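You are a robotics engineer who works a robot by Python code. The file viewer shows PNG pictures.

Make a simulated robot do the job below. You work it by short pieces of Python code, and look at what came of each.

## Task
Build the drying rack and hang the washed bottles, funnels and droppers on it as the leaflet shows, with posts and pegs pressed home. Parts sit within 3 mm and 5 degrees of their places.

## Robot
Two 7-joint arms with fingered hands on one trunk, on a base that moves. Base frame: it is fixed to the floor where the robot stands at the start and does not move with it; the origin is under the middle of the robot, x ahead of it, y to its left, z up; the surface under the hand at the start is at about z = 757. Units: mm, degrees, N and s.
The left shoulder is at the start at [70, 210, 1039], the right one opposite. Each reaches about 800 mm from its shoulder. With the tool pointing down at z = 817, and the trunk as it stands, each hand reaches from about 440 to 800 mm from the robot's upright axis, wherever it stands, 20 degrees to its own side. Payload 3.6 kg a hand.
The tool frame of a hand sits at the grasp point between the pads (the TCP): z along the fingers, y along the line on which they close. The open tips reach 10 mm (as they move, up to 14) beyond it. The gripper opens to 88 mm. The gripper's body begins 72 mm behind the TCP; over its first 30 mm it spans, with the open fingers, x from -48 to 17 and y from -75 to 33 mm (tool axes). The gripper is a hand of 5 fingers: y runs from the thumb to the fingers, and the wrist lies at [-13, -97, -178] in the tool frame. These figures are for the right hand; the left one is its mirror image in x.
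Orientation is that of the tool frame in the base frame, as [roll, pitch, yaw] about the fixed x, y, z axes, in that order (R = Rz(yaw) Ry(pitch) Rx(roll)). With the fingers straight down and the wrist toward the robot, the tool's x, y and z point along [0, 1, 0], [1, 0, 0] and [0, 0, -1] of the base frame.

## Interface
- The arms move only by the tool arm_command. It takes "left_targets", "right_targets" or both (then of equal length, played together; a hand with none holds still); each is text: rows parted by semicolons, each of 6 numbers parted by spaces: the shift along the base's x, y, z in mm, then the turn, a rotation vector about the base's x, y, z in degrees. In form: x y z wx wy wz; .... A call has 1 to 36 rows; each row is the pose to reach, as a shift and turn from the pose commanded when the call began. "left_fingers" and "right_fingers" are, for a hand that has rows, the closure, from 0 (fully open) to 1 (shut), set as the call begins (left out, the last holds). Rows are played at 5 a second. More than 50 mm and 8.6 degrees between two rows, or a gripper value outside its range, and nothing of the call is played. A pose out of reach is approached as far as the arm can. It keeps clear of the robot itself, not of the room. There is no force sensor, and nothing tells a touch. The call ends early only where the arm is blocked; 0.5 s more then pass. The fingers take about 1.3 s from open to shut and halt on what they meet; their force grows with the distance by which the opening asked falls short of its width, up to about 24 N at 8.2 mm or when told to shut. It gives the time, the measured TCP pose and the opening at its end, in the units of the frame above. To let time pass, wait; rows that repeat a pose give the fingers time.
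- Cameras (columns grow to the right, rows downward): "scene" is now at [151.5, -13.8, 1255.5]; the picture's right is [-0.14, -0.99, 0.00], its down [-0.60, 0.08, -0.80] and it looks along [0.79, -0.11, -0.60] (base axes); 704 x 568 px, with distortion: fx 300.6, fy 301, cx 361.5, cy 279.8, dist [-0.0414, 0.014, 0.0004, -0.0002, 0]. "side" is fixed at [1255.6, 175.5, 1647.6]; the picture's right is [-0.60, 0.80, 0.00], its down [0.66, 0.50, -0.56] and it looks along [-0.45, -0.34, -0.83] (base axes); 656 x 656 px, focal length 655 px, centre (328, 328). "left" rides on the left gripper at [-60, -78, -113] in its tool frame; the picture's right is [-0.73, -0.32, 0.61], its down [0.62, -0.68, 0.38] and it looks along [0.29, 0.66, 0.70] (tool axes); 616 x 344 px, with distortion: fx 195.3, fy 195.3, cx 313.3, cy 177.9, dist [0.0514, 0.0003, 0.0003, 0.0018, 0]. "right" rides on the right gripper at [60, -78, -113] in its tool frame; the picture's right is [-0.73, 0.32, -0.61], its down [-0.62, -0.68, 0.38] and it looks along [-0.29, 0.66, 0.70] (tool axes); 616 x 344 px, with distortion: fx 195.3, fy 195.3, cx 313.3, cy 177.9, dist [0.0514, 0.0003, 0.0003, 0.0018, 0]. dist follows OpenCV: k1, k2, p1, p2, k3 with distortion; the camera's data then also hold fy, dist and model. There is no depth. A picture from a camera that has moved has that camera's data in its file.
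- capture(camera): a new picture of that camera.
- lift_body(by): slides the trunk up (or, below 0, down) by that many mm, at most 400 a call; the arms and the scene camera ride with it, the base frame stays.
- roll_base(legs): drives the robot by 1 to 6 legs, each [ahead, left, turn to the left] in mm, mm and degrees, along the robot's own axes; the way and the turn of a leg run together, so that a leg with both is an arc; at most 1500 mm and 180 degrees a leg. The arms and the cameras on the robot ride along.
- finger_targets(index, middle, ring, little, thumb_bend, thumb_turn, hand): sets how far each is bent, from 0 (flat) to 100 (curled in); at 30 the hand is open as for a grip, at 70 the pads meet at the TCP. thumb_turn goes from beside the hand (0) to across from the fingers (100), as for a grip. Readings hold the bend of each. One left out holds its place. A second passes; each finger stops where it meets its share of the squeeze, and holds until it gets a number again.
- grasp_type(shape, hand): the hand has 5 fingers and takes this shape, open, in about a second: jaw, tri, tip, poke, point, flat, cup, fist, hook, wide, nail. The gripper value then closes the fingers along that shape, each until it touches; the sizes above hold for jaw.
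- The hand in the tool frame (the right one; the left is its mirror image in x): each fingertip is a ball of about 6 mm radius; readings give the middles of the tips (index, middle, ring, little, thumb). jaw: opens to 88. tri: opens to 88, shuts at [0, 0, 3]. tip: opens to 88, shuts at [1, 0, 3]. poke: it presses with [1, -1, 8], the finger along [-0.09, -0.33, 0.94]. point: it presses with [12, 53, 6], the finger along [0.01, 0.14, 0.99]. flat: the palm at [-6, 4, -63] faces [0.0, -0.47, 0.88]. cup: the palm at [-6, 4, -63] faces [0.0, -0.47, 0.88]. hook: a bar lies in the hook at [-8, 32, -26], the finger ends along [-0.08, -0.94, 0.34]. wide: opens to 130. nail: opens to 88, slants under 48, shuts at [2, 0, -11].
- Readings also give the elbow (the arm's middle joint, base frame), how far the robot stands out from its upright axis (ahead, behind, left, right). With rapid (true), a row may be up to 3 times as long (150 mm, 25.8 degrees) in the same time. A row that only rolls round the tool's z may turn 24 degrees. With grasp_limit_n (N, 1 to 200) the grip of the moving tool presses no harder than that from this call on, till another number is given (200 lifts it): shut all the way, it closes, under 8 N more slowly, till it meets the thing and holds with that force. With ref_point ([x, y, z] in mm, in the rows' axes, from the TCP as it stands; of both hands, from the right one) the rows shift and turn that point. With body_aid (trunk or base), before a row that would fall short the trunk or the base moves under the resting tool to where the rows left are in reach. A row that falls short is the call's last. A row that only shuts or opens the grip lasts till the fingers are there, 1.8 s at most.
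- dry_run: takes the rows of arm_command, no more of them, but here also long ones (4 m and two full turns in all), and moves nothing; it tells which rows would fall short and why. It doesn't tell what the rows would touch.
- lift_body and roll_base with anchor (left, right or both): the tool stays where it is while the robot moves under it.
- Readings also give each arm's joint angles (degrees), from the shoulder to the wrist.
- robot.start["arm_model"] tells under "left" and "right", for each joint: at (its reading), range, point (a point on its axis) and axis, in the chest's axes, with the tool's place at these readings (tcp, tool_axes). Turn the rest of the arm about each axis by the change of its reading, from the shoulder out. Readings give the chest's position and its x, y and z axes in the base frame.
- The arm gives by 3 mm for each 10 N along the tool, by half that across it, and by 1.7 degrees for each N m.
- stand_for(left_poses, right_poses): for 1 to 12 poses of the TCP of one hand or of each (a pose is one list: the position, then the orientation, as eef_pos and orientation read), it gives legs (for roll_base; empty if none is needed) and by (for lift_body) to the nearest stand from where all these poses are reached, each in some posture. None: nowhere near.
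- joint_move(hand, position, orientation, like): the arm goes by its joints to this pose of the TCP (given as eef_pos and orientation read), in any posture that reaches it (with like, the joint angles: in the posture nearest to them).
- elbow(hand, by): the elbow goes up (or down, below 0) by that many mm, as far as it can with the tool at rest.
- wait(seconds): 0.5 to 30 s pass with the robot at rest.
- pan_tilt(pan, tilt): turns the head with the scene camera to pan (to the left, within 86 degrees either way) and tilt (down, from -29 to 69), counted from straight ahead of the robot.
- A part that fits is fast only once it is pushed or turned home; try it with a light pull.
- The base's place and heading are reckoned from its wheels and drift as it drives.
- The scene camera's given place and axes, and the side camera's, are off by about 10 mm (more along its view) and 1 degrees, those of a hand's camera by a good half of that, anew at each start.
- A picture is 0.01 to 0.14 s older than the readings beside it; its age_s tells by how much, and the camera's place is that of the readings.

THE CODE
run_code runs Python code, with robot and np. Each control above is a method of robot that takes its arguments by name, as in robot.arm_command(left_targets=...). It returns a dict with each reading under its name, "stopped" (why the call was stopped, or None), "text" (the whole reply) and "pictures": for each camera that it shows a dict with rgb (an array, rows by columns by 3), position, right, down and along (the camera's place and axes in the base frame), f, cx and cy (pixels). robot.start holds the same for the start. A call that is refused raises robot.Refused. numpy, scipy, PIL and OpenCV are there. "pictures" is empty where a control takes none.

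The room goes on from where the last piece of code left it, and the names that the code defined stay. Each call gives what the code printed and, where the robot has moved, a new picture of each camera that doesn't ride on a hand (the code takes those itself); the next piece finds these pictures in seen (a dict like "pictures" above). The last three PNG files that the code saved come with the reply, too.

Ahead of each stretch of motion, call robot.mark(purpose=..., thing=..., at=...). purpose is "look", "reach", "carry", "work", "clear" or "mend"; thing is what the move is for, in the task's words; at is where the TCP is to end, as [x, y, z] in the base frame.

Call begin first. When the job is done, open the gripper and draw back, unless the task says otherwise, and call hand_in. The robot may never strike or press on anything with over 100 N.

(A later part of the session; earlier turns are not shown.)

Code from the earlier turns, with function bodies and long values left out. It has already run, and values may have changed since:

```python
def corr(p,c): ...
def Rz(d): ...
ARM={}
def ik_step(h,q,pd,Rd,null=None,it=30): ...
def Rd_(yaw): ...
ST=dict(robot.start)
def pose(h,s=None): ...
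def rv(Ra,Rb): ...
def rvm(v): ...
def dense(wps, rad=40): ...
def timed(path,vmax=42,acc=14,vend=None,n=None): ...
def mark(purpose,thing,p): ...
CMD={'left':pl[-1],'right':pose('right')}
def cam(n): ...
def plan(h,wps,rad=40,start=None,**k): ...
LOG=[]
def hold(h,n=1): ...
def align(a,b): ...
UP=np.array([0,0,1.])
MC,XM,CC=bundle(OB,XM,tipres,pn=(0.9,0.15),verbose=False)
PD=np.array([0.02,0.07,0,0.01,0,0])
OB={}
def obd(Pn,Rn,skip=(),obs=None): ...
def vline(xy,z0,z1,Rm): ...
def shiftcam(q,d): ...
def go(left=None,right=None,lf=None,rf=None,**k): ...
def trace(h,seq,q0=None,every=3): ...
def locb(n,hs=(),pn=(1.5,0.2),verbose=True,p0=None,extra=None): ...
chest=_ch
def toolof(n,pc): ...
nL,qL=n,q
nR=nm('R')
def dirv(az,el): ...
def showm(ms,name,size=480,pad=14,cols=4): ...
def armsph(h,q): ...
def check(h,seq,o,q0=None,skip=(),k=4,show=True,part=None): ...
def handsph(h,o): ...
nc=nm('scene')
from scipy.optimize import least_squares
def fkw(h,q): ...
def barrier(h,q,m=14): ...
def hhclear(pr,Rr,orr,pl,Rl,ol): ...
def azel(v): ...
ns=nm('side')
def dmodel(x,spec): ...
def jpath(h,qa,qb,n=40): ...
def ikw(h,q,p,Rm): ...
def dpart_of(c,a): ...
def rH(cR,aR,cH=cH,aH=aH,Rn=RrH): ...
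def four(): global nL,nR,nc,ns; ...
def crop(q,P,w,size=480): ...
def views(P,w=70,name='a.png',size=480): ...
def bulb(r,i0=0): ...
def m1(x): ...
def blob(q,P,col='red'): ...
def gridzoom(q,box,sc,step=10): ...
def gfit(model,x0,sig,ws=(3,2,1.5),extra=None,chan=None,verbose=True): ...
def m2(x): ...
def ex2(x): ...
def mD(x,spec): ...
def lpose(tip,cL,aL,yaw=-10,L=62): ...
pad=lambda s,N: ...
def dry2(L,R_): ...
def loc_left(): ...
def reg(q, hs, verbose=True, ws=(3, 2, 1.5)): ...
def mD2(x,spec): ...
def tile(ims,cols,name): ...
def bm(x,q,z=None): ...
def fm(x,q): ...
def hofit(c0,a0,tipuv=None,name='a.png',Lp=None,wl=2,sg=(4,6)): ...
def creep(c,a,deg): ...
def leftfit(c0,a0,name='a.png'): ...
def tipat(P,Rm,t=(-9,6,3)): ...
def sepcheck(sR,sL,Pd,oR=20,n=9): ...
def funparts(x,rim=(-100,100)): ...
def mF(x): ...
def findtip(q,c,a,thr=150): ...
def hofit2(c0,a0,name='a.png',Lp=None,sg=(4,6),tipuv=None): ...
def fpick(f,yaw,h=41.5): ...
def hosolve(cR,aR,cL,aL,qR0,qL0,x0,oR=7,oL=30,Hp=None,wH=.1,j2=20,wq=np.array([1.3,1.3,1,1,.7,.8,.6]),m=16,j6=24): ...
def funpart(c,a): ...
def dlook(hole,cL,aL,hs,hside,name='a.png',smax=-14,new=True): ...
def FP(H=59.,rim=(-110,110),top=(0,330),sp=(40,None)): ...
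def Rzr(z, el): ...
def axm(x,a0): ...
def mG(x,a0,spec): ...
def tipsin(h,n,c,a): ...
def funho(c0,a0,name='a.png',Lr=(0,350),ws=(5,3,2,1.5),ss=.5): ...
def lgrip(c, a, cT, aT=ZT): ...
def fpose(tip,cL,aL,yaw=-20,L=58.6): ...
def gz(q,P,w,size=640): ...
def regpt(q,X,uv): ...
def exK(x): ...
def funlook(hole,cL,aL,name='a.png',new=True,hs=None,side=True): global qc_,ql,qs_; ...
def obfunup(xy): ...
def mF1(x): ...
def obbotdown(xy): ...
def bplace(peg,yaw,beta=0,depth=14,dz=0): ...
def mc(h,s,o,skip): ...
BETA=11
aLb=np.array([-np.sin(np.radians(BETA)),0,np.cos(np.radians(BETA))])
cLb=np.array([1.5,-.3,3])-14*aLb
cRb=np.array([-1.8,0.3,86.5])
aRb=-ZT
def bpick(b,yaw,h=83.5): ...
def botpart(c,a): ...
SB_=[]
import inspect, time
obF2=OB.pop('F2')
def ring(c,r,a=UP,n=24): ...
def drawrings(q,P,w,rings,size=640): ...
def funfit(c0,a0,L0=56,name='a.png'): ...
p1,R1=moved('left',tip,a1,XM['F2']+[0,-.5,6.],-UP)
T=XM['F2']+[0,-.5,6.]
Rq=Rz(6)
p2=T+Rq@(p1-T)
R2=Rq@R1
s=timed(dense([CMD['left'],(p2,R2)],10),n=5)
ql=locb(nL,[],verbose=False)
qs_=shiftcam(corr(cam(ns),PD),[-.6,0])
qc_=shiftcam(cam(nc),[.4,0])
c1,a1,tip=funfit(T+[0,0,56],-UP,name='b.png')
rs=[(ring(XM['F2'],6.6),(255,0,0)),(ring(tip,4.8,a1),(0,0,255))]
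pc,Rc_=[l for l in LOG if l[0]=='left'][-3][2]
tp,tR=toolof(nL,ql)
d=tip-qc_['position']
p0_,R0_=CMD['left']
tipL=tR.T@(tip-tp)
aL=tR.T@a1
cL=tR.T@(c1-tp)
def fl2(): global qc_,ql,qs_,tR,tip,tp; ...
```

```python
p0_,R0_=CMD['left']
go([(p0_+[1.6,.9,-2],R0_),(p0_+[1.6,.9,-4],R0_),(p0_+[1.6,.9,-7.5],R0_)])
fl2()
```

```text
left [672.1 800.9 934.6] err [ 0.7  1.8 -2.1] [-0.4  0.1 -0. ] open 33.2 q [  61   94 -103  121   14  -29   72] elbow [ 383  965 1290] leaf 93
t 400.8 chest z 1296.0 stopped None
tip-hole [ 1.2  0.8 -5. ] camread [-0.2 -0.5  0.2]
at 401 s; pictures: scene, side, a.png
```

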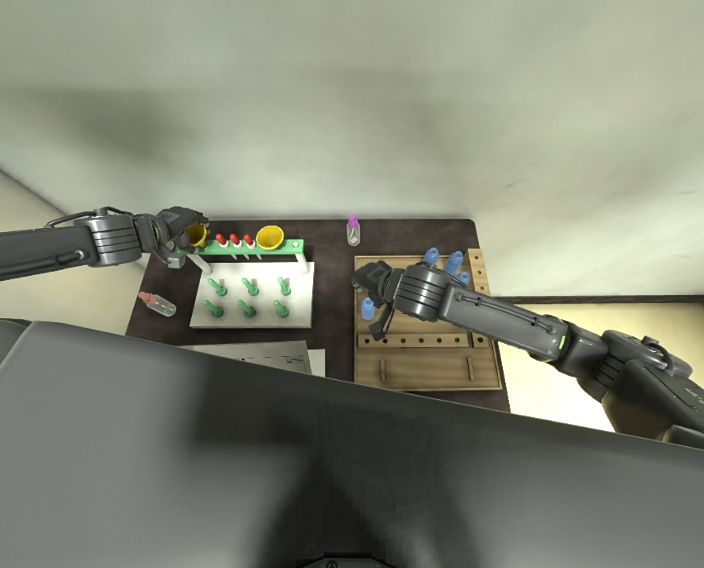

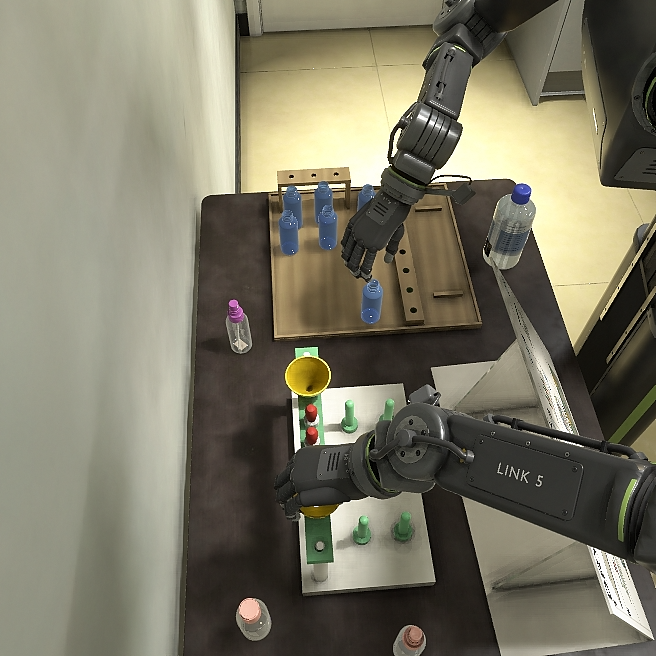

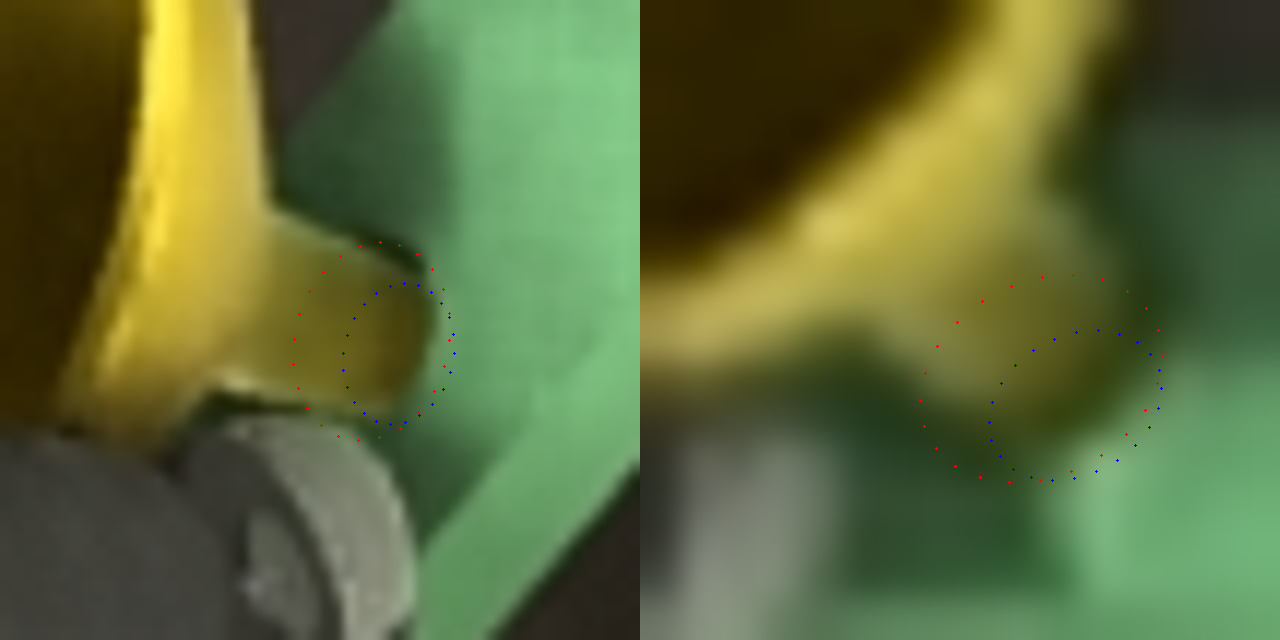

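```python
p0_,R0_=CMD['left'];mark('carry','funnel',p0_+[-1.2,-.8,-14.5])
go([(p0_+[-1.2,-.8,-3],R0_),(p0_+[-1.2,-.8,-9],R0_),(p0_+[-1.2,-.8,-14.5],R0_)])
fl2();print('rim',tp+tR@cL)
tile([gz(ql,XM['F2']+[0,0,20],55,640),gz(qc_,XM['F2']+[0,0,20],50,640),gz(qs_,XM['F2']+[0,0,20],50,640)],3,'b.png')
```

```text
left [670.8 798.4 920.4] err [ 0.5  0.  -1.8] [ 0.1  0.1 -0. ] open 33.1 q [  60   92 -105  119    8  -29   77] elbow [ 392  965 1279] leaf 84
t 402.0 chest z 1296.0 stopped None
tip-hole [ -0.4   0.2 -19.7] camread [-0.6  1.2 -0.3]
rim [672.7 805.8 941.9]
at 402 s; pictures: scene, side, a.png, b.png
```

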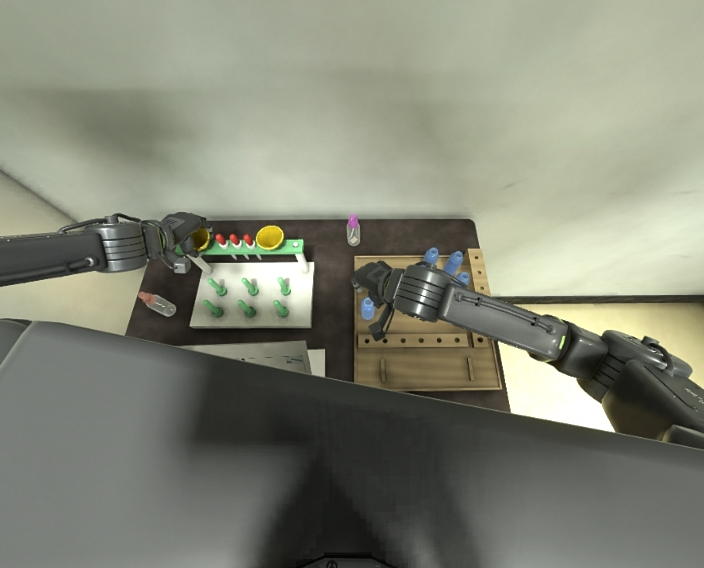

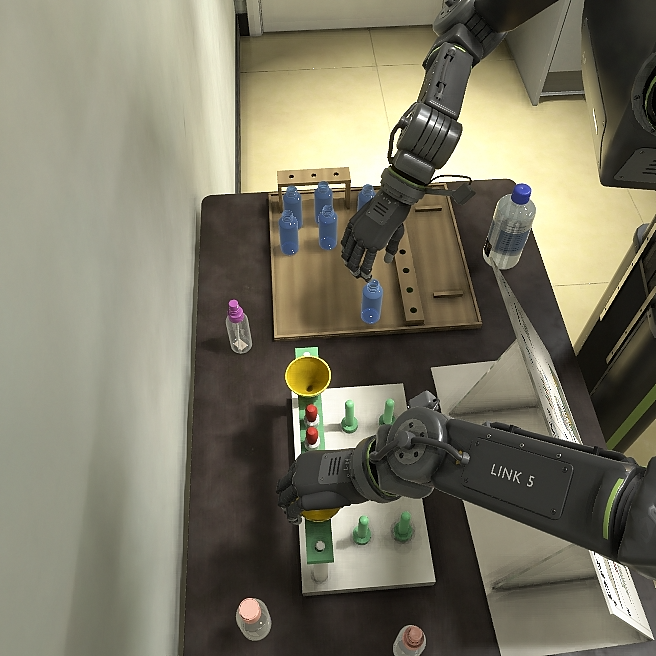

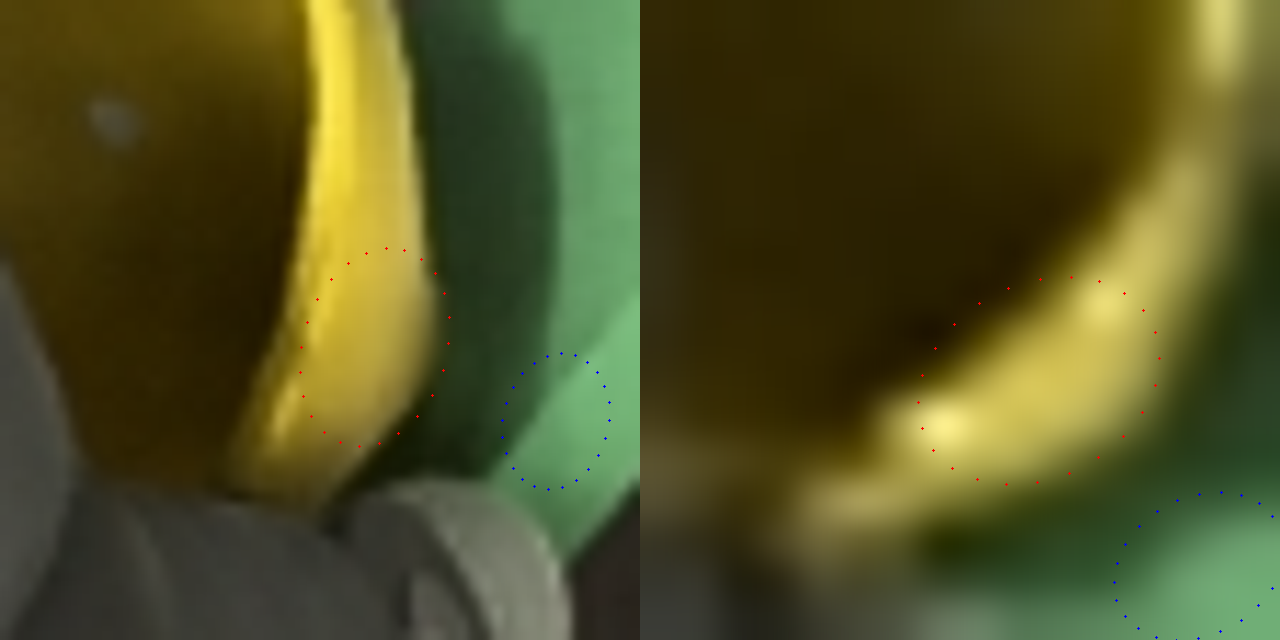

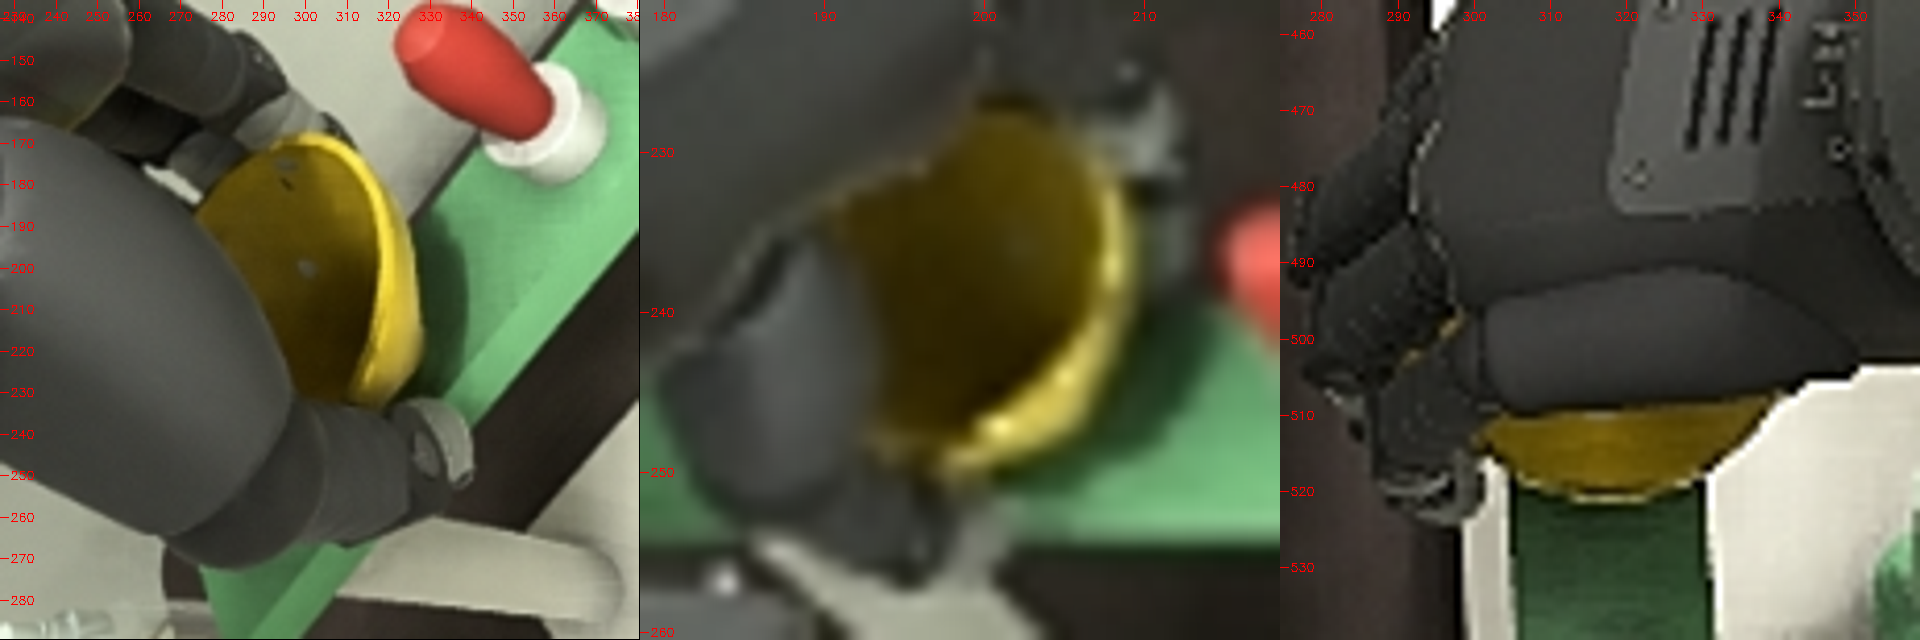

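```python
mark('clear','funnel',CMD['left'][0]+[0,0,55])
go(hold('left',1),lf=0.14)
four();ql=locb(nL,[],verbose=False);qs_=shiftcam(corr(cam(ns),PD),[-.6,0]);qc_=shiftcam(cam(nc),[.4,0])
tile([gz(ql,XM['F2']+[0,0,20],55,640),gz(qc_,XM['F2']+[0,0,20],50,640),gz(qs_,XM['F2']+[0,0,20],50,640)],3,'b.png')
print(ST['left_fingertips'])
OB['F2']=obF2
```

```text
left [670.6 798.4 920.2] err [ 0.4  0.  -2. ] [ 0.1  0.1 -0.1] open 75.0 q [  60   92 -105  119    8  -29   77] elbow [ 392  965 1279] leaf 84
t 403.3 chest z 1296.0 stopped None
[[-4.9, 43.4, 3.1], [9.2, 44.1, 3.7], [23.2, 43.8, 0.1], [35.7, 43.2, -14.2], [-0.4, -43.5, 1.4]]
at 403 s; pictures: scene, side, b.png
```

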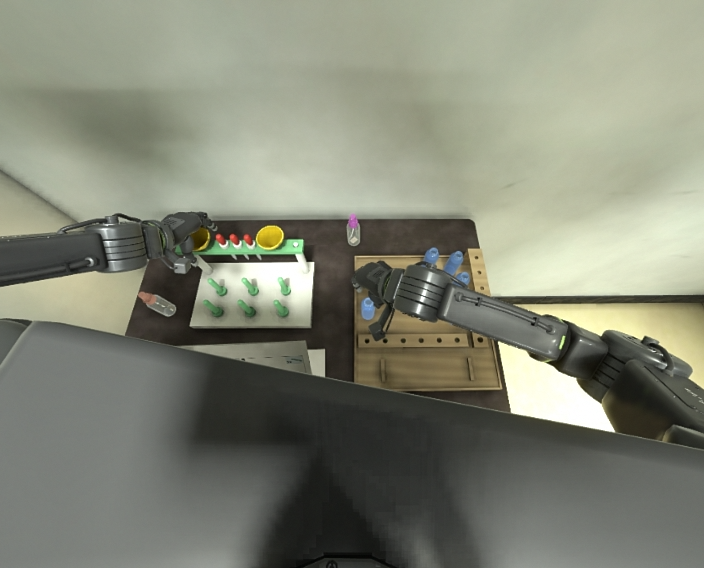

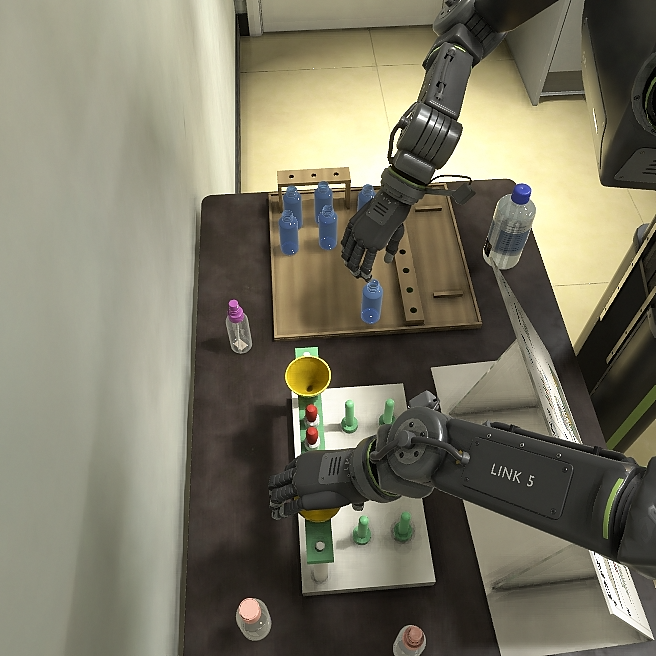

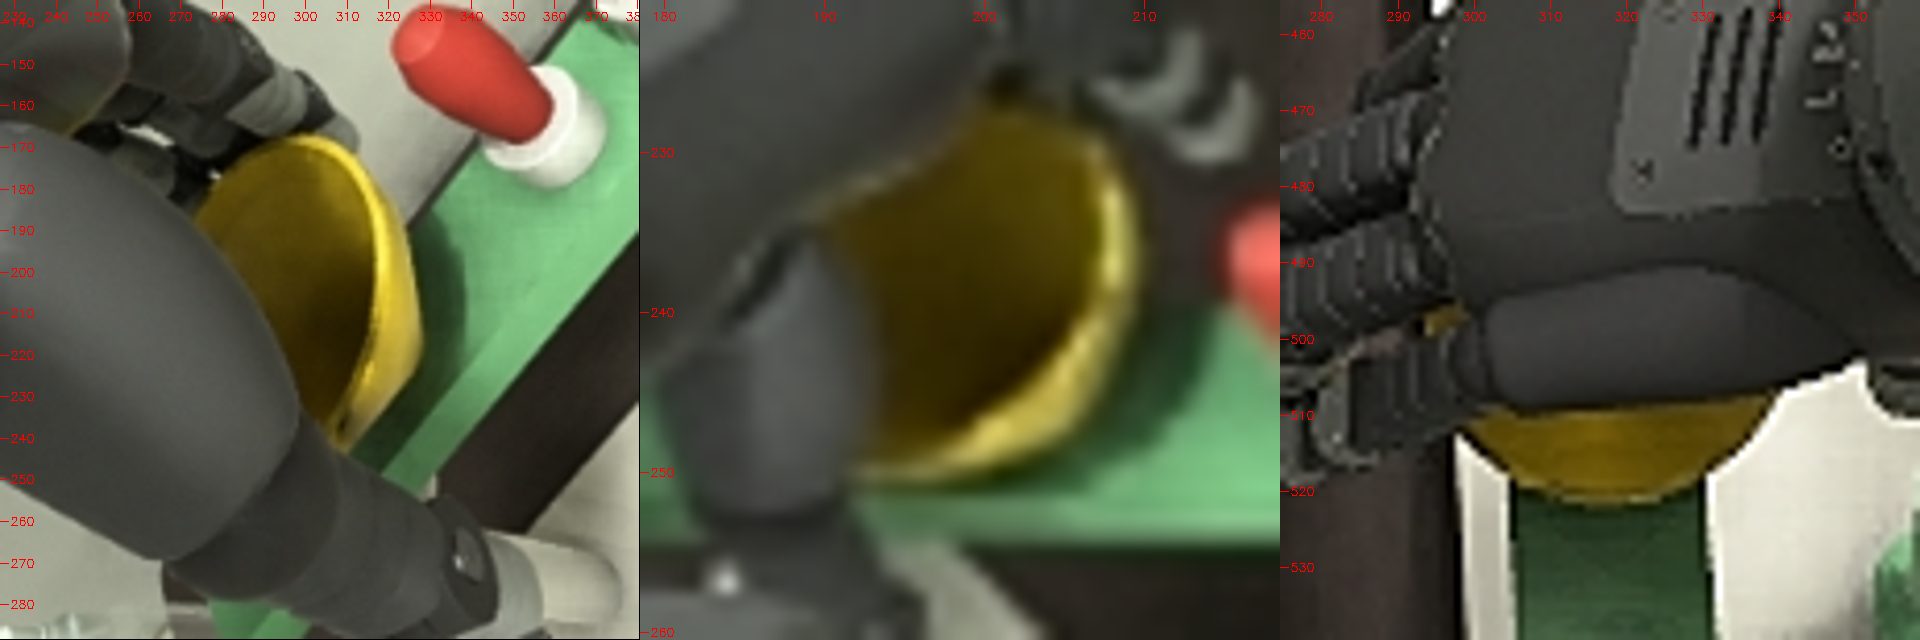

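```python
_,xB,(prB,RrB),(plB,RlB)=SB_[1]
print(prB,plB,azel(RrB[:,2]),azel(RrB[:,1]),azel(RlB[:,2]),azel(RlB[:,1]),'hh',hhclear(prB,RrB,19,plB,RlB,46).min())
aB=RrB[:,2]  # neck->base
def slerp(R0,R1,f): return rvm(rv(R0,R1)*f)@R0
PbL=botpart(cLb,aLb);PbR=botpart(cRb,aRb)
def lcarry(peg,start,yaw=-120,cL=None,aL=None,dz=76):
    ph,Rh=bplace(peg,yaw,BETA,dz=dz);p0,R0=start
    return plan('left',[(p0+aB*22,R0),(ph+[0,-10,38],slerp(R0,Rh,.85)),(ph,Rh)],rad=40,start=start,vend=(16,15))
for peg in ('G1','G2','G3','H1','H2','H3'):
    for yaw in (-120,-105):
        s=lcarry(peg,(plB,RlB),yaw);print(peg,yaw,end=' ');q=check('left',s,32,q0=xB[7:],part=PbL,k=3)
        ph,Rh=s[-1];print('      down',end=' ');check('left',vline(ph,ph[2],ph[2]-76,Rh),44,q0=q,k=4,skip=(peg,),part=PbL)
```

```text
[594.7 468.3 975.4] [ 628.   516.9 1022.2] [53. 37.] [ 78. -51.] [-120.  -47.] [-52.  19.] hh 57.594399458495474
G1 -120 left n 15 fails [] step 5 part-G1:7 part-H1:41 part-F1:65 | q [ 58  83 -93 125 105 -44 -89] J6 -46.0 -25.0 elbow [ 434.  950. 1259.]
      down left n 8 fails [] step 2 part-H1:32 H1:38 G2:45 part-G2:57 | q [ 51  75 -97 115 105 -36 -97] J6 -44.0 -36.0 elbow [ 456.  934. 1225.]
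G1 -105 left n 13 fails [] step 6 part-G1:7 part-H1:41 leaf:58 | q [ 59  86 -97 130  96 -34 -71] J6 -37.0 -25.0 elbow [ 419.  956. 1267.]
      down left n 8 fails [] step 2 part-H1:32 G2:41 H1:45 leaf:45 | q [  52   77 -101  119   95  -24  -78] J6 -34.0 -24.0 elbow [ 447.  940. 1234.]
G2 -120 left n 15 fails [] step 6 part-G2:7 part-H2:41 part-F1:56 | q [  54   92  -90  119  119  -49 -110] J6 -53.0 -25.0 elbow [ 392.  965. 1286.]
      down left n 8 fails [] step 2 part-H2:32 G1:37 H2:38 G3:45 | q [  48   83  -95  109  120  -41 -118] J6 -49.0 -41.0 elbow [ 423.  953. 1251.]
G2 -105 left n 13 fails [] step 6 part-G2:7 part-H2:41 part-F1:56 | q [ 54  96 -93 123 117 -38 -99] J6 -44.0 -25.0 elbow [ 375.  969. 1297.]
      down left n 8 fails [] step 2 part-H2:32 G1:39 G3:41 H2:45 | q [  49   86  -99  113  122  -29 -109] J6 -38.0 -29.0 elbow [ 411.  958. 1261.]
G3 -120 left n 15 fails [] step 8 part-G3:7 part-H3:41 part-F1:53 | q [  52   98  -90  109  129  -57 -128] J6 -62.0 -25.0 elbow [ 368.  970. 1305.]
      down left n 8 fails [] step 2 part-H3:32 G2:37 H3:38 H2:55 | q [  48   88  -96   99  132  -49 -136] J6 -57.0 -49.0 elbow [ 404.  961. 1268.]
G3 -105 left n 13 fails [] step 9 part-G3:7 part-H3:41 part-F1:52 | q [  53  102  -94  113  132  -46 -120] J6 -52.0 -25.0 elbow [ 350.  971. 1315.]
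      down left n 8 fails [] step 2 part-H3:32 G2:39 H3:45 leaf:48 | q [  50   92 -102  102  139  -38 -132] J6 -46.0 -38.0 elbow [ 391.  965. 1278.]
H1 -120 left n 15 fails [] step 4 part-H1:7 part-F1:10 F1:15 | q [ 61  76 -90 114 111 -50 -93] J6 -52.0 -25.0 elbow [ 462.  936. 1247.]
      down left n 8 fails [] step 2 part-F1:10 F1:11 rail:21 part-rail:23 | q [  53   69  -93  104  112  -43 -102] J6 -50.0 -43.0 elbow [ 479.  918. 1214.]
H1 -105 left n 13 fails [] step 5 part-H1:7 part-F1:10 F1:19 | q [ 62  80 -94 120 105 -39 -77] J6 -42.0 -25.0 elbow [ 448.  944. 1256.]
      down left n 8 fails [] step 2 F1:8 part-F1:10 rail:12 P1:20 | q [ 54  73 -97 109 107 -30 -86] J6 -39.0 -30.0 elbow [ 469.  927. 1223.]
H2 -120 left n 15 fails [] step 6 part-H2:7 part-F1:22 part-rail:24 | q [  56   85  -87  109  121  -56 -110] J6 -59.0 -25.0 elbow [ 425.  954. 1266.]
      down left n 8 fails [] step 2 rail:21 F1:22 part-rail:23 D2:25 | q [  50   77  -91   98  123  -48 -119] J6 -56.0 -48.0 elbow [ 449.  939. 1233.]
H2 -105 left n 13 fails [] step 6 part-H2:7 part-F1:21 part-rail:24 | q [ 57  89 -90 113 120 -44 -99] J6 -48.0 -25.0 elbow [ 408.  961. 1277.]
      down left n 8 fails [] step 2 rail:12 F1:13 D1:19 part-rail:23 | q [  50   80  -94  103  124  -36 -109] J6 -44.0 -36.0 elbow [ 436.  947. 1244.]
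H3 -120 left n 15 fails [] step 7 part-H3:7 part-F2:10 F2:16 | q [  54   90  -86   99  129  -63 -125] J6 -67.0 -25.0 elbow [ 403.  962. 1280.]
      down left n 8 fails [] step 2 part-F2:10 F2:11 rail:21 part-rail:23 | q [  48   81  -90   88  132  -56 -134] J6 -63.0 -56.0 elbow [ 432.  949. 1246.]
H3 -105 left n 13 fails [] step 8 part-H3:7 part-F2:10 F2:17 | q [  54   94  -89  103  132  -51 -117] J6 -57.0 -25.0 elbow [ 386.  967. 1292.]
      down left n 8 fails [] step 2 F2:7 part-F2:10 rail:12 D3:21 | q [  49   85  -94   93  138  -45 -128] J6 -51.0 -45.0 elbow [ 419.  955. 1258.]
at 403 s; pictures: none, as the robot has not moved
```

```python
def jpath(h,q0,q1,n=12,bump=None):
    out=[]
    for t in np.linspace(0,1,n+1)[1:]:
        q=np.array(q0)*(1-t)+np.array(q1)*t+(0 if bump is None else np.array(bump)*np.sin(np.pi*t));p,Rm,_=fkw(h,q);out.append((p,Rm))
    return out
pl0,Rl0=CMD['left']
up=vline(pl0,pl0[2],pl0[2]+55,Rl0)
q1=check('left',up,76,skip=('F2',),k=3)
preL=(plB+aB*42,RlB)
q2=check('left',[(plB,RlB),preL],46,q0=xB[7:],k=3)
jp=jpath('left',q1,q2,10,bump=[0,0,0,0,0,-8,0]);print(np.array([p for p,_ in jp]).round())
sL=plan('left',[up[-1]]+jp[:-1]+[preL],rad=30);check('left',sL,60,k=4);trace('left',sL)
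pb,Rb=bpick('b6',40)
qp=check('right',plan('right',[(pb,Rb)]),34,k=3,skip=('b6',))
def rcarry(start):
    p0,R0=start
    return plan('right',[(p0+[0,0,45],R0),((p0+prB)/2+[-10,-20,50],slerp(R0,RrB,.45)),(prB,RrB)],rad=40,start=start)
sR=rcarry((pb,Rb));check('right',sR,19,q0=qp,k=5,skip=('b6',),part=PbR);trace('right',sR,q0=qp)
```

```text
left n 8 fails [] step 3 rail:21 D3:24 D2:44 | q [ 63  99 -97 126  27 -32  60] J6 -32.0 -29.0 elbow [ 362.  971. 1301.]
left n 2 fails [] step 7 arm-D1:101 arm-D2:103 F1:108 | q [ 60  73 -86 113 150 -31 -49] J6 -31.0 -24.0 elbow [ 476.  926. 1240.]
[[ 661.  787.  965.]
 [ 650.  771.  956.]
 [ 638.  749.  951.]
 [ 628.  723.  951.]
 [ 620.  694.  957.]
 [ 616.  662.  968.]
 [ 617.  630.  984.]
 [ 623.  598. 1003.]
 [ 633.  569. 1025.]
 [ 648.  544. 1047.]]
left n 16 fails [] step 14 D2:-8 D1:-7 D3:-5 F1:0 | q [ 54  73 -79 113 146 -32 -46] J6 -39.0 -30.0 elbow [ 472.  927. 1231.]
[670. 798. 930.] True [  61.   93. -104.  120.   12.  -30.   73.] [ 386.  966. 1284.] 91
[656. 780. 961.] True [ 61.  95. -94. 124.  45. -35.  44.] [ 380.  968. 1293.] 129
[628. 722. 952.] True [ 61.  88. -92. 121.  76. -39.  16.] [ 411.  960. 1277.] 145
[616. 650. 974.] True [ 61.  82. -90. 118. 105. -38.  -9.] [ 437.  949. 1263.] 152
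[ 630.  578. 1019.] True [ 58.  76. -85. 114. 133. -34. -34.] [ 462.  936. 1245.] 149
[ 648.  544. 1047.] True [ 54.  73. -79. 113. 146. -32. -46.] [ 472.  927. 1231.] 138
right n 4 fails [] step 3 holder:70 leaf:84 arm-water:113 | q [ 31  28 -80 111  15 -57  34] J6 -64.0 -57.0 elbow [ 372.  108. 1055.]
right n 29 fails [] step 5 arm-water:23 part-holder:37 water:37 arm-b1:59 b1:73 | q [  65   25 -134  101  -93  -51  -17] J6 -74.0 -51.0 elbow [ 474.   98. 1158.]
[563. 443. 860.] True [ 31.  28. -80. 113.  16. -59.  34.] [ 374.  106. 1057.] 113
[564. 442. 907.] True [ 35.  28. -82. 122.   9. -68.  30.] [ 388.  104. 1067.] 104
[565. 440. 924.] True [ 37.  27. -90. 125.  -6. -72.  23.] [ 395.  107. 1069.] 89
[567. 438. 942.] True [ 39.  27. -99. 127. -21. -74.  14.] [ 400.  105. 1074.] 85
[568. 436. 959.] True [  42.   28. -107.  127.  -36.  -73.    5.] [ 405.   98. 1082.] 94
[573. 442. 965.] True [  45.   28. -114.  122.  -50.  -69.   -1.] [ 413.   95. 1090.] 101
[579. 448. 968.] True [  49.   28. -120.  117.  -62.  -64.   -6.] [ 424.   93. 1101.] 114
[584. 455. 970.] True [  54.   28. -126.  110.  -74.  -59.  -10.] [ 439.   93. 1116.] 135
[590. 462. 973.] True [  60.   26. -130.  105.  -85.  -55.  -13.] [ 457.   94. 1136.] 162
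[594. 468. 975.] True [  65.   25. -134.  101.  -93.  -52.  -16.] [ 473.   98. 1156.] 185
[595. 468. 975.] True [  65.   25. -134.  101.  -93.  -51.  -17.] [ 474.   98. 1158.] 186
at 403 s; pictures: none, as the robot has not moved
```

```python
qr=cam(nR)
x=gfit(lambda x:bm(x,qr),np.r_[XM['b6'][:2],91.3,9.5],[3,3,2,.5],ws=(4,3,2,1.5));showm(bm(x,qr),'a.png',700,pad=40)
tile([qr['rgb']],1,'b.png')
```

```text
fit [565.09 443.08  93.7    8.3 ] +- [0.45 0.06 0.69 0.08] med 0.18 inl 0.95 ex []
at 403 s; pictures: a.png, b.png
```

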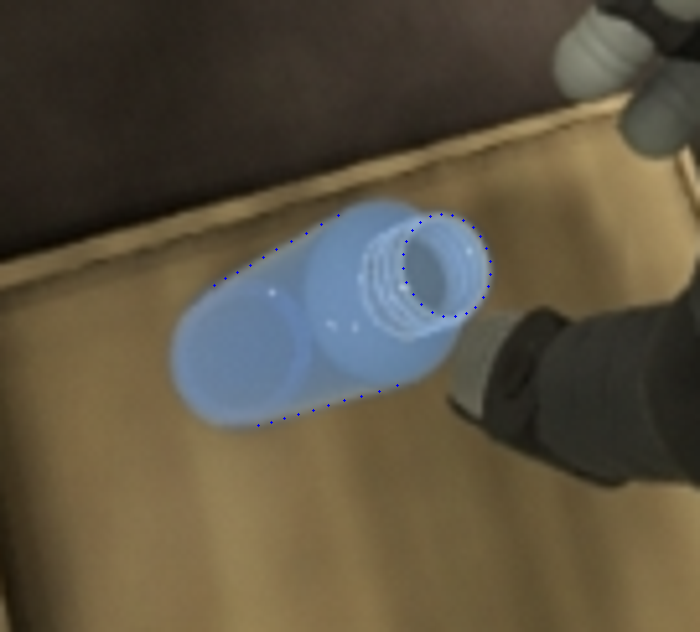

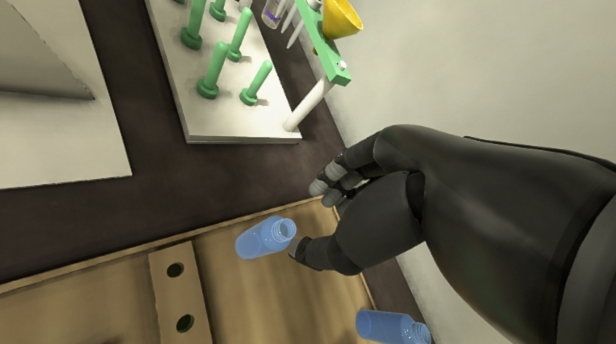

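```python
XM['b6'][:2]=[564.6,442.9]
Rpl=bplace('G2',-120,BETA)[1];Rpk=Rd_(30)
qR0=np.array([15,40,-75,105,20,-55,30.]);qL0=np.array([55,85,-90,117,112,-50,-100.])
def hos2(x0,wr=.02,Hp=np.array([615,505,1020.])):
    wq=np.array([1.3,1.3,1,1,.5,.8,.4])
    def res(x):
        qR,qL=x[:7],x[7:];pr,Rr,Pr=fkw('right',qR);pl,Rl,Pl=fkw('left',qL)
        tR_=np.linalg.norm(rv(Rpk,Rr));tL_=np.linalg.norm(rv(Rpl,Rl))
        r=[(pr+Rr@cRb-pl-Rl@cLb),(Rr@aRb-Rl@aLb)*200,(qR-qR0)*wq*0.03,(qL-qL0)*wq*0.03,barrier('right',qR,16)*.7,barrier('left',qL,16)*.7,[max(0,22-qR[1])*.4,max(0,25+qR[5])*.5,max(0,25+qL[5])*.5,(tR_/100)**2*wr*100,(tL_/100)**2*wr*100],(pr+Rr@cRb-Hp)*.05]
        for h,p,Rm,q in(('right',pr,Rr,qR),('left',pl,Rl,qL)):
            S=handsph(h,30);T=armsph(h,q);d=obd(np.r_[p+S[:,:3]@Rm.T,T[:,:3]],np.r_[S[:,3],T[:,3]])[0][0];r.append([max(0,45-d)*.5])
        return np.concatenate(r)
    so=least_squares(res,x0,diff_step=1e-3,max_nfev=40);x=so.x
    pr,Rr,Pr=fkw('right',x[:7]);pl,Rl,Pl=fkw('left',x[7:])
    print('%.1f'%so.cost,x.round().astype(int),'R',pr.round(),'z',azel(Rr[:,2]),'y',azel(Rr[:,1]),'L y',azel(Rl[:,1]),'z',azel(Rl[:,2]),'th %.0f %.0f'%(np.linalg.norm(rv(Rpk,Rr)),np.linalg.norm(rv(Rpl,Rl))),'elb',Pr[3].round(),Pl[3].round())
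    return so.cost,x,(pr,Rr),(pl,Rl)
S2=[hos2(np.array(x0,float)) for x0 in ([10,28,-46,109,75,-28,87,57,70,-88,130,59,-32,144],[12,31,-44,117,54,-24,61,53,70,-90,113,148,-24,54],list(xB),[10,28,-46,109,75,-28,60,57,70,-88,125,100,-28,40])]
```

```text
10.8 [ 30  27 -48  87 115 -54  29  45  68 -81 116 148 -34 129] R [ 648.  429. 1020.] z [116.   2.] y [ 27. -23.] L y [-156.  -42.] z [-71.   6.] th 95 110 elb [ 378.  103. 1062.] [ 474.  916. 1199.]
10.8 [ 30  27 -48  87 115 -54  29  45  68 -81 116 148 -34 129] R [ 648.  429. 1020.] z [116.   2.] y [ 27. -23.] L y [-156.  -42.] z [-71.   6.] th 95 110 elb [ 379.  103. 1062.] [ 474.  916. 1199.]
15.9 [ -8  22 -34 103 121 -25  43  18  61 -48 116 148 -25 -75] R [602. 428. 983.] z [69. 34.] y [ 18. -43.] L y [-55.  40.] z [-100.  -40.] th 147 73 elb [ 213.  158. 1005.] [ 438.  907. 1143.]
14.9 [-15  22 -35 128  -1 -25 118  27  64 -59 113 135 -25   8] R [ 591.  427. 1025.] z [62.  1.] y [-27. -22.] L y [-27. -14.] z [-120.  -12.] th 115 129 elb [ 174.  164. 1010.] [ 456.  910. 1164.]
at 403 s; pictures: none, as the robot has not moved
```

```python
def track(h,seq,q0):
    c,Rc=chest();q=np.array(q0,float);qs=[q];ok=True
    for p,Rm in seq:
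        q,o=ik_step(h,q,Rc.T@(p-c),Rc.T@Rm,it=12);qs.append(q);ok&=o
        if not o: break
    return np.array(qs),ok
qG2=np.array([54,92,-90,119,119,-49,-110.]);phG2=bplace('G2',-120,BETA,dz=76)
qb4=check('right',plan('right',[(bpick('b4',30)[0]+[0,0,100],Rd_(30))]),34,k=1);pb4=(bpick('b4',30)[0]+[0,0,100],Rd_(30))
t0=time.time();RES={}
Hc=np.array([615,505,1020.])
def marg(h,qs): return min((ARM[h]['hi']-qs).min(),(qs-ARM[h]['lo']).min())
for az in (60,80,100,120):
  for el in (0,15,30):
    a=dirv(az,el);out={}
    for h,st,q0,cc,aa in (('left',phG2,qG2,cLb,aLb),('right',pb4,qb4,cRb,aRb)):
        Rm0=align(st[1]@aa,-a)@st[1];L=[]
        for ro in range(-100,101,25):
            Rm=rvm(a*ro)@Rm0;p=Hc-Rm@cc;seq=[(st[0]*(1-t)+p*t,slerp(st[1],Rm,t)) for t in np.linspace(0,1,11)[1:]]
            qs,ok=track(h,seq,q0)
            if ok and marg(h,qs)>8 and qs[:,5].max()<-20 and (h=='left' or qs[:,1].min()>15): L.append((round(np.linalg.norm(rv(st[1],Rm))),ro,qs[-1].round().astype(int),round(marg(h,qs)),round(qs[:,5].max())))
        out[h]=sorted(L,key=lambda t:t[0])[:1]
    print(az,el,out)
print(time.time()-t0)
```

```text
right n 8 fails [] step 5 b6:34 | q [ 41  52 -67 121  40 -56  28] J6 -64.0 -56.0 elbow [ 350.    4. 1146.]
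60 0 {'left': [], 'right': [(126, 100, array([-19,  19, -34, 134,   7, -41, 122]), 10, -41)]}
60 15 {'left': [], 'right': []}
60 30 {'left': [], 'right': []}
80 0 {'left': [], 'right': [(112, 75, array([  3,  36, -40, 124,  44, -32, 104]), 20, -32)]}
80 15 {'left': [], 'right': [(134, 100, array([ 13,  40, -51, 113,  84, -25,  98]), 23, -25)]}
80 30 {'left': [], 'right': [(133, 75, array([ -3,  23, -38,  97, 140, -28,  10]), 23, -27)]}
100 0 {'left': [], 'right': [(90, 0, array([ 13,  27, -40,  91, 143, -42, -37]), 21, -26)]}
100 15 {'left': [], 'right': [(105, 0, array([ 11,  18, -38,  77, 155, -56, -46]), 9, -26)]}
100 30 {'left': [], 'right': [(122, 25, array([ 10,  16, -40,  73, 155, -54, -21]), 9, -34)]}
120 0 {'left': [], 'right': [(90, 0, array([ 32,  24, -50,  76, 133, -58,  -7]), 23, -46)]}
120 15 {'left': [], 'right': [(105, 0, array([ 29,  16, -49,  61, 144, -67, -14]), 14, -45)]}
120 30 {'left': [], 'right': []}
4.337752819061279
at 403 s; pictures: none, as the robot has not moved
```

```python
t0=time.time()
pb4=(bpick('b4',10)[0]+[0,0,100],Rd_(10));qb4=check('right',plan('right',[pb4]),34,k=1)
for Hc in (np.array([615,505,1020.]),np.array([640,500,1000.])):
 for az in (40,55,70):
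  for el in (5,20,35):
    a=dirv(az,el);out={}
    for h,st,q0,cc,aa in (('left',phG2,qG2,cLb,aLb),('right',pb4,qb4,cRb,aRb)):
        Rm0=align(st[1]@aa,-a)@st[1];L=[]
        for ro in range(-140,141,20):
            Rm=rvm(a*ro)@Rm0;p=Hc-Rm@cc;seq=[(st[0]*(1-t)+p*t,slerp(st[1],Rm,t)) for t in np.linspace(0,1,11)[1:]]
            qs,ok=track(h,seq,q0)
            if ok and marg(h,qs)>8 and qs[:,5].max()<-18 and (h=='left' or qs[:,1].min()>15): L.append((round(np.linalg.norm(rv(st[1],Rm))),ro,qs[-1].round().astype(int).tolist(),round(marg(h,qs)),round(qs[:,5].max())))
        out[h[0]]=sorted(L,key=lambda t:t[0])[:1]
    print(az,el,out)
print(time.time()-t0)
```

```text
right n 8 fails [] step 4 b6:34 | q [ 35  47 -62 125  24 -70  49] J6 -70.0 -65.0 elbow [ 347.   23. 1116.]
40 5 {'l': [(111, 80, [57, 60, -90, 102, 154, -43, -16], 10, -43)], 'r': []}
40 20 {'l': [(90, 60, [56, 62, -88, 106, 154, -38, -40], 10, -38)], 'r': [(157, -140, [45, 43, -105, 109, -144, -31, 66], 11, -31)]}
40 35 {'l': [(67, 40, [55, 62, -86, 107, 151, -40, -61], 13, -40)], 'r': [(162, -140, [41, 33, -105, 91, -149, -52, 61], 11, -48)]}
55 5 {'l': [(123, 100, [58, 66, -93, 113, 155, -24, -9], 9, -24)], 'r': [(129, 100, [-21, 17, -33, 134, 10, -43, 132], 10, -43)]}
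55 20 {'l': [(132, 120, [69, 65, -96, 121, 95, -34, 65], 23, -34)], 'r': [(147, 120, [-18, 22, -32, 123, 48, -29, 124], 11, -29)]}
55 35 {'l': [(110, 100, [64, 67, -91, 127, 69, -31, 65], 17, -29)], 'r': [(153, 120, [-15, 19, -35, 107, 113, -19, 60], 11, -19)]}
70 5 {'l': [], 'r': [(108, 60, [-12, 27, -34, 125, 28, -23, 104], 11, -23)]}
70 20 {'l': [(147, 140, [66, 67, -94, 128, 70, -34, 102], 16, -29)], 'r': [(137, 100, [-4, 30, -36, 116, 76, -31, 104], 11, -31)]}
70 35 {'l': [(127, 120, [54, 67, -82, 134, 44, -43, 100], 10, -24)], 'r': [(139, 80, [-11, 17, -32, 99, 128, -28, 28], 11, -23)]}
40 5 {'l': [(111, 80, [57, 55, -90, 93, 156, -46, -19], 8, -46)], 'r': []}
40 20 {'l': [(90, 60, [55, 57, -87, 97, 155, -42, -43], 9, -42)], 'r': [(157, -140, [46, 40, -105, 101, -148, -35, 71], 11, -31)]}
40 35 {'l': [(67, 40, [55, 57, -85, 99, 153, -43, -64], 11, -43)], 'r': [(162, -140, [41, 30, -104, 81, -151, -56, 65], 11, -47)]}
55 5 {'l': [(137, 120, [65, 60, -98, 105, 136, -32, 27], 25, -32)], 'r': [(129, 100, [-17, 16, -31, 128, 15, -41, 129], 11, -41)]}
55 20 {'l': [(116, 100, [69, 63, -103, 113, 122, -18, 18], 25, -18)], 'r': [(147, 120, [-13, 21, -32, 116, 54, -27, 119], 11, -27)]}
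55 35 {'l': [(80, 60, [53, 64, -88, 111, 152, -20, -56], 12, -20)], 'r': [(153, 120, [-12, 16, -33, 99, 117, -23, 56], 11, -23)]}
70 5 {'l': [], 'r': [(108, 60, [-8, 26, -35, 118, 34, -20, 99], 11, -20)]}
70 20 {'l': [(147, 140, [69, 63, -98, 120, 74, -30, 98], 24, -28)], 'r': [(137, 100, [0, 28, -36, 108, 83, -32, 96], 11, -32)]}
70 35 {'l': [(127, 120, [55, 63, -83, 127, 46, -40, 97], 17, -23)], 'r': [(145, 100, [-2, 20, -34, 92, 120, -37, 56], 11, -37)]}
7.786370754241943
at 403 s; pictures: none, as the robot has not moved
```

```python
Hc=np.array([622,503,1025.]);aB=dirv(73,19)
def passpose(h,st,cc,aa,ro):
    Rm=rvm(aB*ro)@align(st@aa,-aB)@st;return Hc-Rm@cc,Rm
plB,RlB=passpose('left',phG2[1],cLb,aLb,140);prB,RrB=passpose('right',Rd_(10),cRb,aRb,92)
print(prB,azel(RrB[:,1]),plB,azel(RlB[:,2]),azel(RlB[:,1]),hhclear(prB,RrB,19,plB,RlB,46).min())
def rcarry(start,lift=50):
    p0,R0=start
    return plan('right',[(p0+[0,0,lift],R0),(np.r_[(p0[:2]*.6+prB[:2]*.4),985],slerp(R0,RrB,.4)),(prB,RrB)],rad=40,start=start)
OB0=dict(OB)
for b in ('b6','b4','b1','b5','b3','b2'):
    for yaw in (0,20,40):
        pb,Rb=bpick(b,yaw);print(b,yaw,end=' ')
        qp=track('right',plan('right',[(pb+[0,0,60],Rb)]),ST['right_joint angles'])[0][-1]
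        qp=check('right',vline(pb,pb[2]+60,pb[2],Rb),34,q0=qp,k=3,skip=(b,))
        print('      ',end='');check('right',rcarry((pb,Rb)),19,q0=qp,k=3,skip=(b,),part=PbR)
    OB.pop(b)
OB.update(OB0)
```

```text
[599.4 424.  997.8] [ 18. -59.] [ 620.1  491.9 1022.7] [-114.  -28.] [ -3. -35.] 56.83397899145821
b6 0 right n 8 fails [] step 1 leaf:22 arm-leaf:47 holder:69 | q [  74    4 -131  110   21  -77  125] J6 -81.0 -77.0 elbow [ 532.  199. 1193.]
      right n 22 fails [] step 6 leaf:25 part-holder:37 arm-leaf:48 | q [ 31  47 -78 115  29  -2 167] J6 -79.0 -2.0 elbow [ 329.   26. 1104.]
b6 20 right n 8 fails [] step 1 leaf:45 holder:69 arm-leaf:81 | q [ 25  23 -77 112   1 -70  52] J6 -80.0 -70.0 elbow [ 355.  133. 1034.]
      right n 23 fails [] step 5 part-holder:37 leaf:46 holder:80 | q [ -8  21 -25 115  74 -43  95] J6 -78.0 -43.0 elbow [ 216.  157. 1005.]
b6 40 right n 8 fails [] step 1 holder:70 leaf:84 arm-water:113 | q [ 31  28 -80 111  16 -57  34] J6 -67.0 -57.0 elbow [ 373.  109. 1055.]
      right n 24 fails [] step 6 part-holder:37 holder:82 leaf:84 | q [ -1  31 -37 115  77 -31 100] J6 -65.0 -31.0 elbow [ 239.  106. 1025.]
b4 0 right n 8 fails [] step 1 b2:14 b5:18 b3:21 | q [ 25  40 -65 111   8 -64  59] J6 -73.0 -64.0 elbow [ 329.   57. 1073.]
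      right n 22 fails [] step 6 b2:15 part-b2:24 b5:28 | q [ -4  27 -31 115  76 -37  98] J6 -72.0 -37.0 elbow [ 227.  129. 1015.]
b4 20 right n 8 fails [] step 1 b5:18 b3:19 b2:26 | q [ 30  45 -69 109  21 -49  40] J6 -57.0 -49.0 elbow [ 335.   34. 1098.]
      right n 23 fails [] step 6 part-b2:24 b2:25 b3:27 | q [  4  36 -43 115  78 -25 103] J6 -57.0 -25.0 elbow [ 254.   84. 1038.]
b4 40 right n 8 fails [] step 1 b5:14 b3:25 b2:27 | q [ 39  48 -76 105  43 -38  12] J6 -45.0 -38.0 elbow [ 353.   20. 1124.]
      right n 24 fails [] step 10 part-b2:24 b5:24 b3:29 | q [ 18  44 -62 115  78 -11 113] J6 -47.0 -11.0 elbow [ 296.   43. 1075.]
b1 0 right n 8 fails [] step 2 stand:16 b2:25 holder:64 | q [ 16  54 -65 122   3 -59  66] J6 -67.0 -59.0 elbow [ 271.   10. 1108.]
      right n 22 fails [] step 8 part-holder:22 stand:25 part-stand:34 | q [  3  35 -42 115  78 -27 102] J6 -66.0 -27.0 elbow [ 250.   89. 1035.]
b1 20 right n 8 fails [] step 2 stand:17 b2:22 holder:64 | q [ 22  59 -69 120  15 -43  46] J6 -50.0 -43.0 elbow [ 277.   -8. 1134.]
      right n 23 fails [] step 8 part-holder:22 stand:26 b2:32 | q [ 11  41 -52 115  79 -18 107] J6 -50.0 -18.0 elbow [ 275.   61. 1056.]
b1 40 right n 8 fails [] step 1 b2:19 stand:25 b3:64 | q [ 33  62 -78 115  38 -31  16] J6 -38.0 -31.0 elbow [ 294.  -19. 1157.]
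      right n 24 fails [] step 12 part-holder:22 b2:29 stand:29 | q [ 44  48 -93 115 105   8  97] J6 -40.0 8.0 elbow [ 360.   18. 1132.]
b5 0 right n 8 fails [] step 1 b3:22 b2:55 stand:55 | q [ 32  32 -64  97  13 -61  54] J6 -70.0 -61.0 elbow [ 375.   87. 1071.]
      right n 22 fails [] step 5 b3:21 part-b3:24 part-b2:57 | q [ -6  23 -27 115  74 -41  96] J6 -71.0 -41.0 elbow [ 220.  146. 1008.]
b5 20 right n 8 fails [] step 1 b3:30 b2:47 stand:67 | q [ 37  36 -69  95  29 -48  32] J6 -56.0 -48.0 elbow [ 382.   64. 1094.]
      right n 23 fails [] step 5 part-b3:24 b3:32 b2:55 | q [  1  34 -40 115  78 -28 102] J6 -59.0 -28.0 elbow [ 246.   94. 1032.]
b5 40 right n 8 fails [] step 1 b3:22 b2:43 stand:68 | q [ 45  38 -76  90  54 -38   2] J6 -45.0 -38.0 elbow [ 399.   52. 1119.]
      right n 24 fails [] step 9 part-b3:24 b3:28 b2:52 | q [ 17  44 -60 115  78 -12 111] J6 -50.0 -12.0 elbow [ 292.   46. 1072.]
b3 0 right n 8 fails [] step 1 b2:9 stand:9 arm-b2:112 | q [ 31  40 -62  99  18 -55  51] J6 -64.0 -55.0 elbow [ 353.   50. 1089.]
      right n 22 fails [] step 6 part-stand:14 stand:14 b2:18 | q [ -2  29 -34 115  76 -34  99] J6 -66.0 -34.0 elbow [ 234.  116. 1020.]
b3 20 right n 8 fails [] step 1 b2:8 stand:19 arm-b2:113 | q [ 37  44 -68  96  36 -42  27] J6 -50.0 -42.0 elbow [ 361.   32. 1114.]
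      right n 23 fails [] step 5 part-stand:14 part-b2:17 b2:18 | q [  7  38 -48 115  79 -21 105] J6 -54.0 -21.0 elbow [ 265.   71. 1048.]
b3 40 right n 8 fails [] step 1 stand:12 b2:12 arm-b2:117 | q [ 46  46 -77  90  64 -34  -8] J6 -41.0 -34.0 elbow [ 379.   24. 1138.]
      right n 24 fails [] step 12 part-stand:14 part-b2:16 b2:20 | q [ 43  48 -92 115 106   8  96] J6 -47.0 8.0 elbow [ 359.   18. 1130.]
b2 0 right n 8 fails [] step 1 stand:2 holder:108 arm-b2:130 | q [ 25  48 -62 109  14 -56  57] J6 -64.0 -56.0 elbow [ 314.   26. 1098.]
      right n 22 fails [] step 7 part-stand:6 stand:11 part-holder:98 | q [  0  32 -38 115  77 -30 101] J6 -64.0 -30.0 elbow [ 242.  101. 1028.]
b2 20 right n 8 fails [] step 1 stand:8 holder:109 arm-stand:126 | q [ 32  52 -68 106  29 -42  34] J6 -49.0 -42.0 elbow [ 322.    8. 1124.]
      right n 23 fails [] step 6 part-stand:6 stand:13 part-holder:98 | q [  9  40 -51 115  79 -19 106] J6 -51.0 -19.0 elbow [ 272.   64. 1054.]
b2 40 right n 8 fails [] step 1 stand:4 holder:112 arm-stand:125 | q [ 41  54 -78 101  56 -32   0] J6 -39.0 -32.0 elbow [ 341.   -1. 1148.]
      right n 24 fails [] step 10 part-stand:6 stand:14 part-holder:98 | q [ 43  48 -92 115 106   8  96] J6 -44.0 8.0 elbow [ 359.   18. 1130.]
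at 403 s; pictures: none, as the robot has not moved
```

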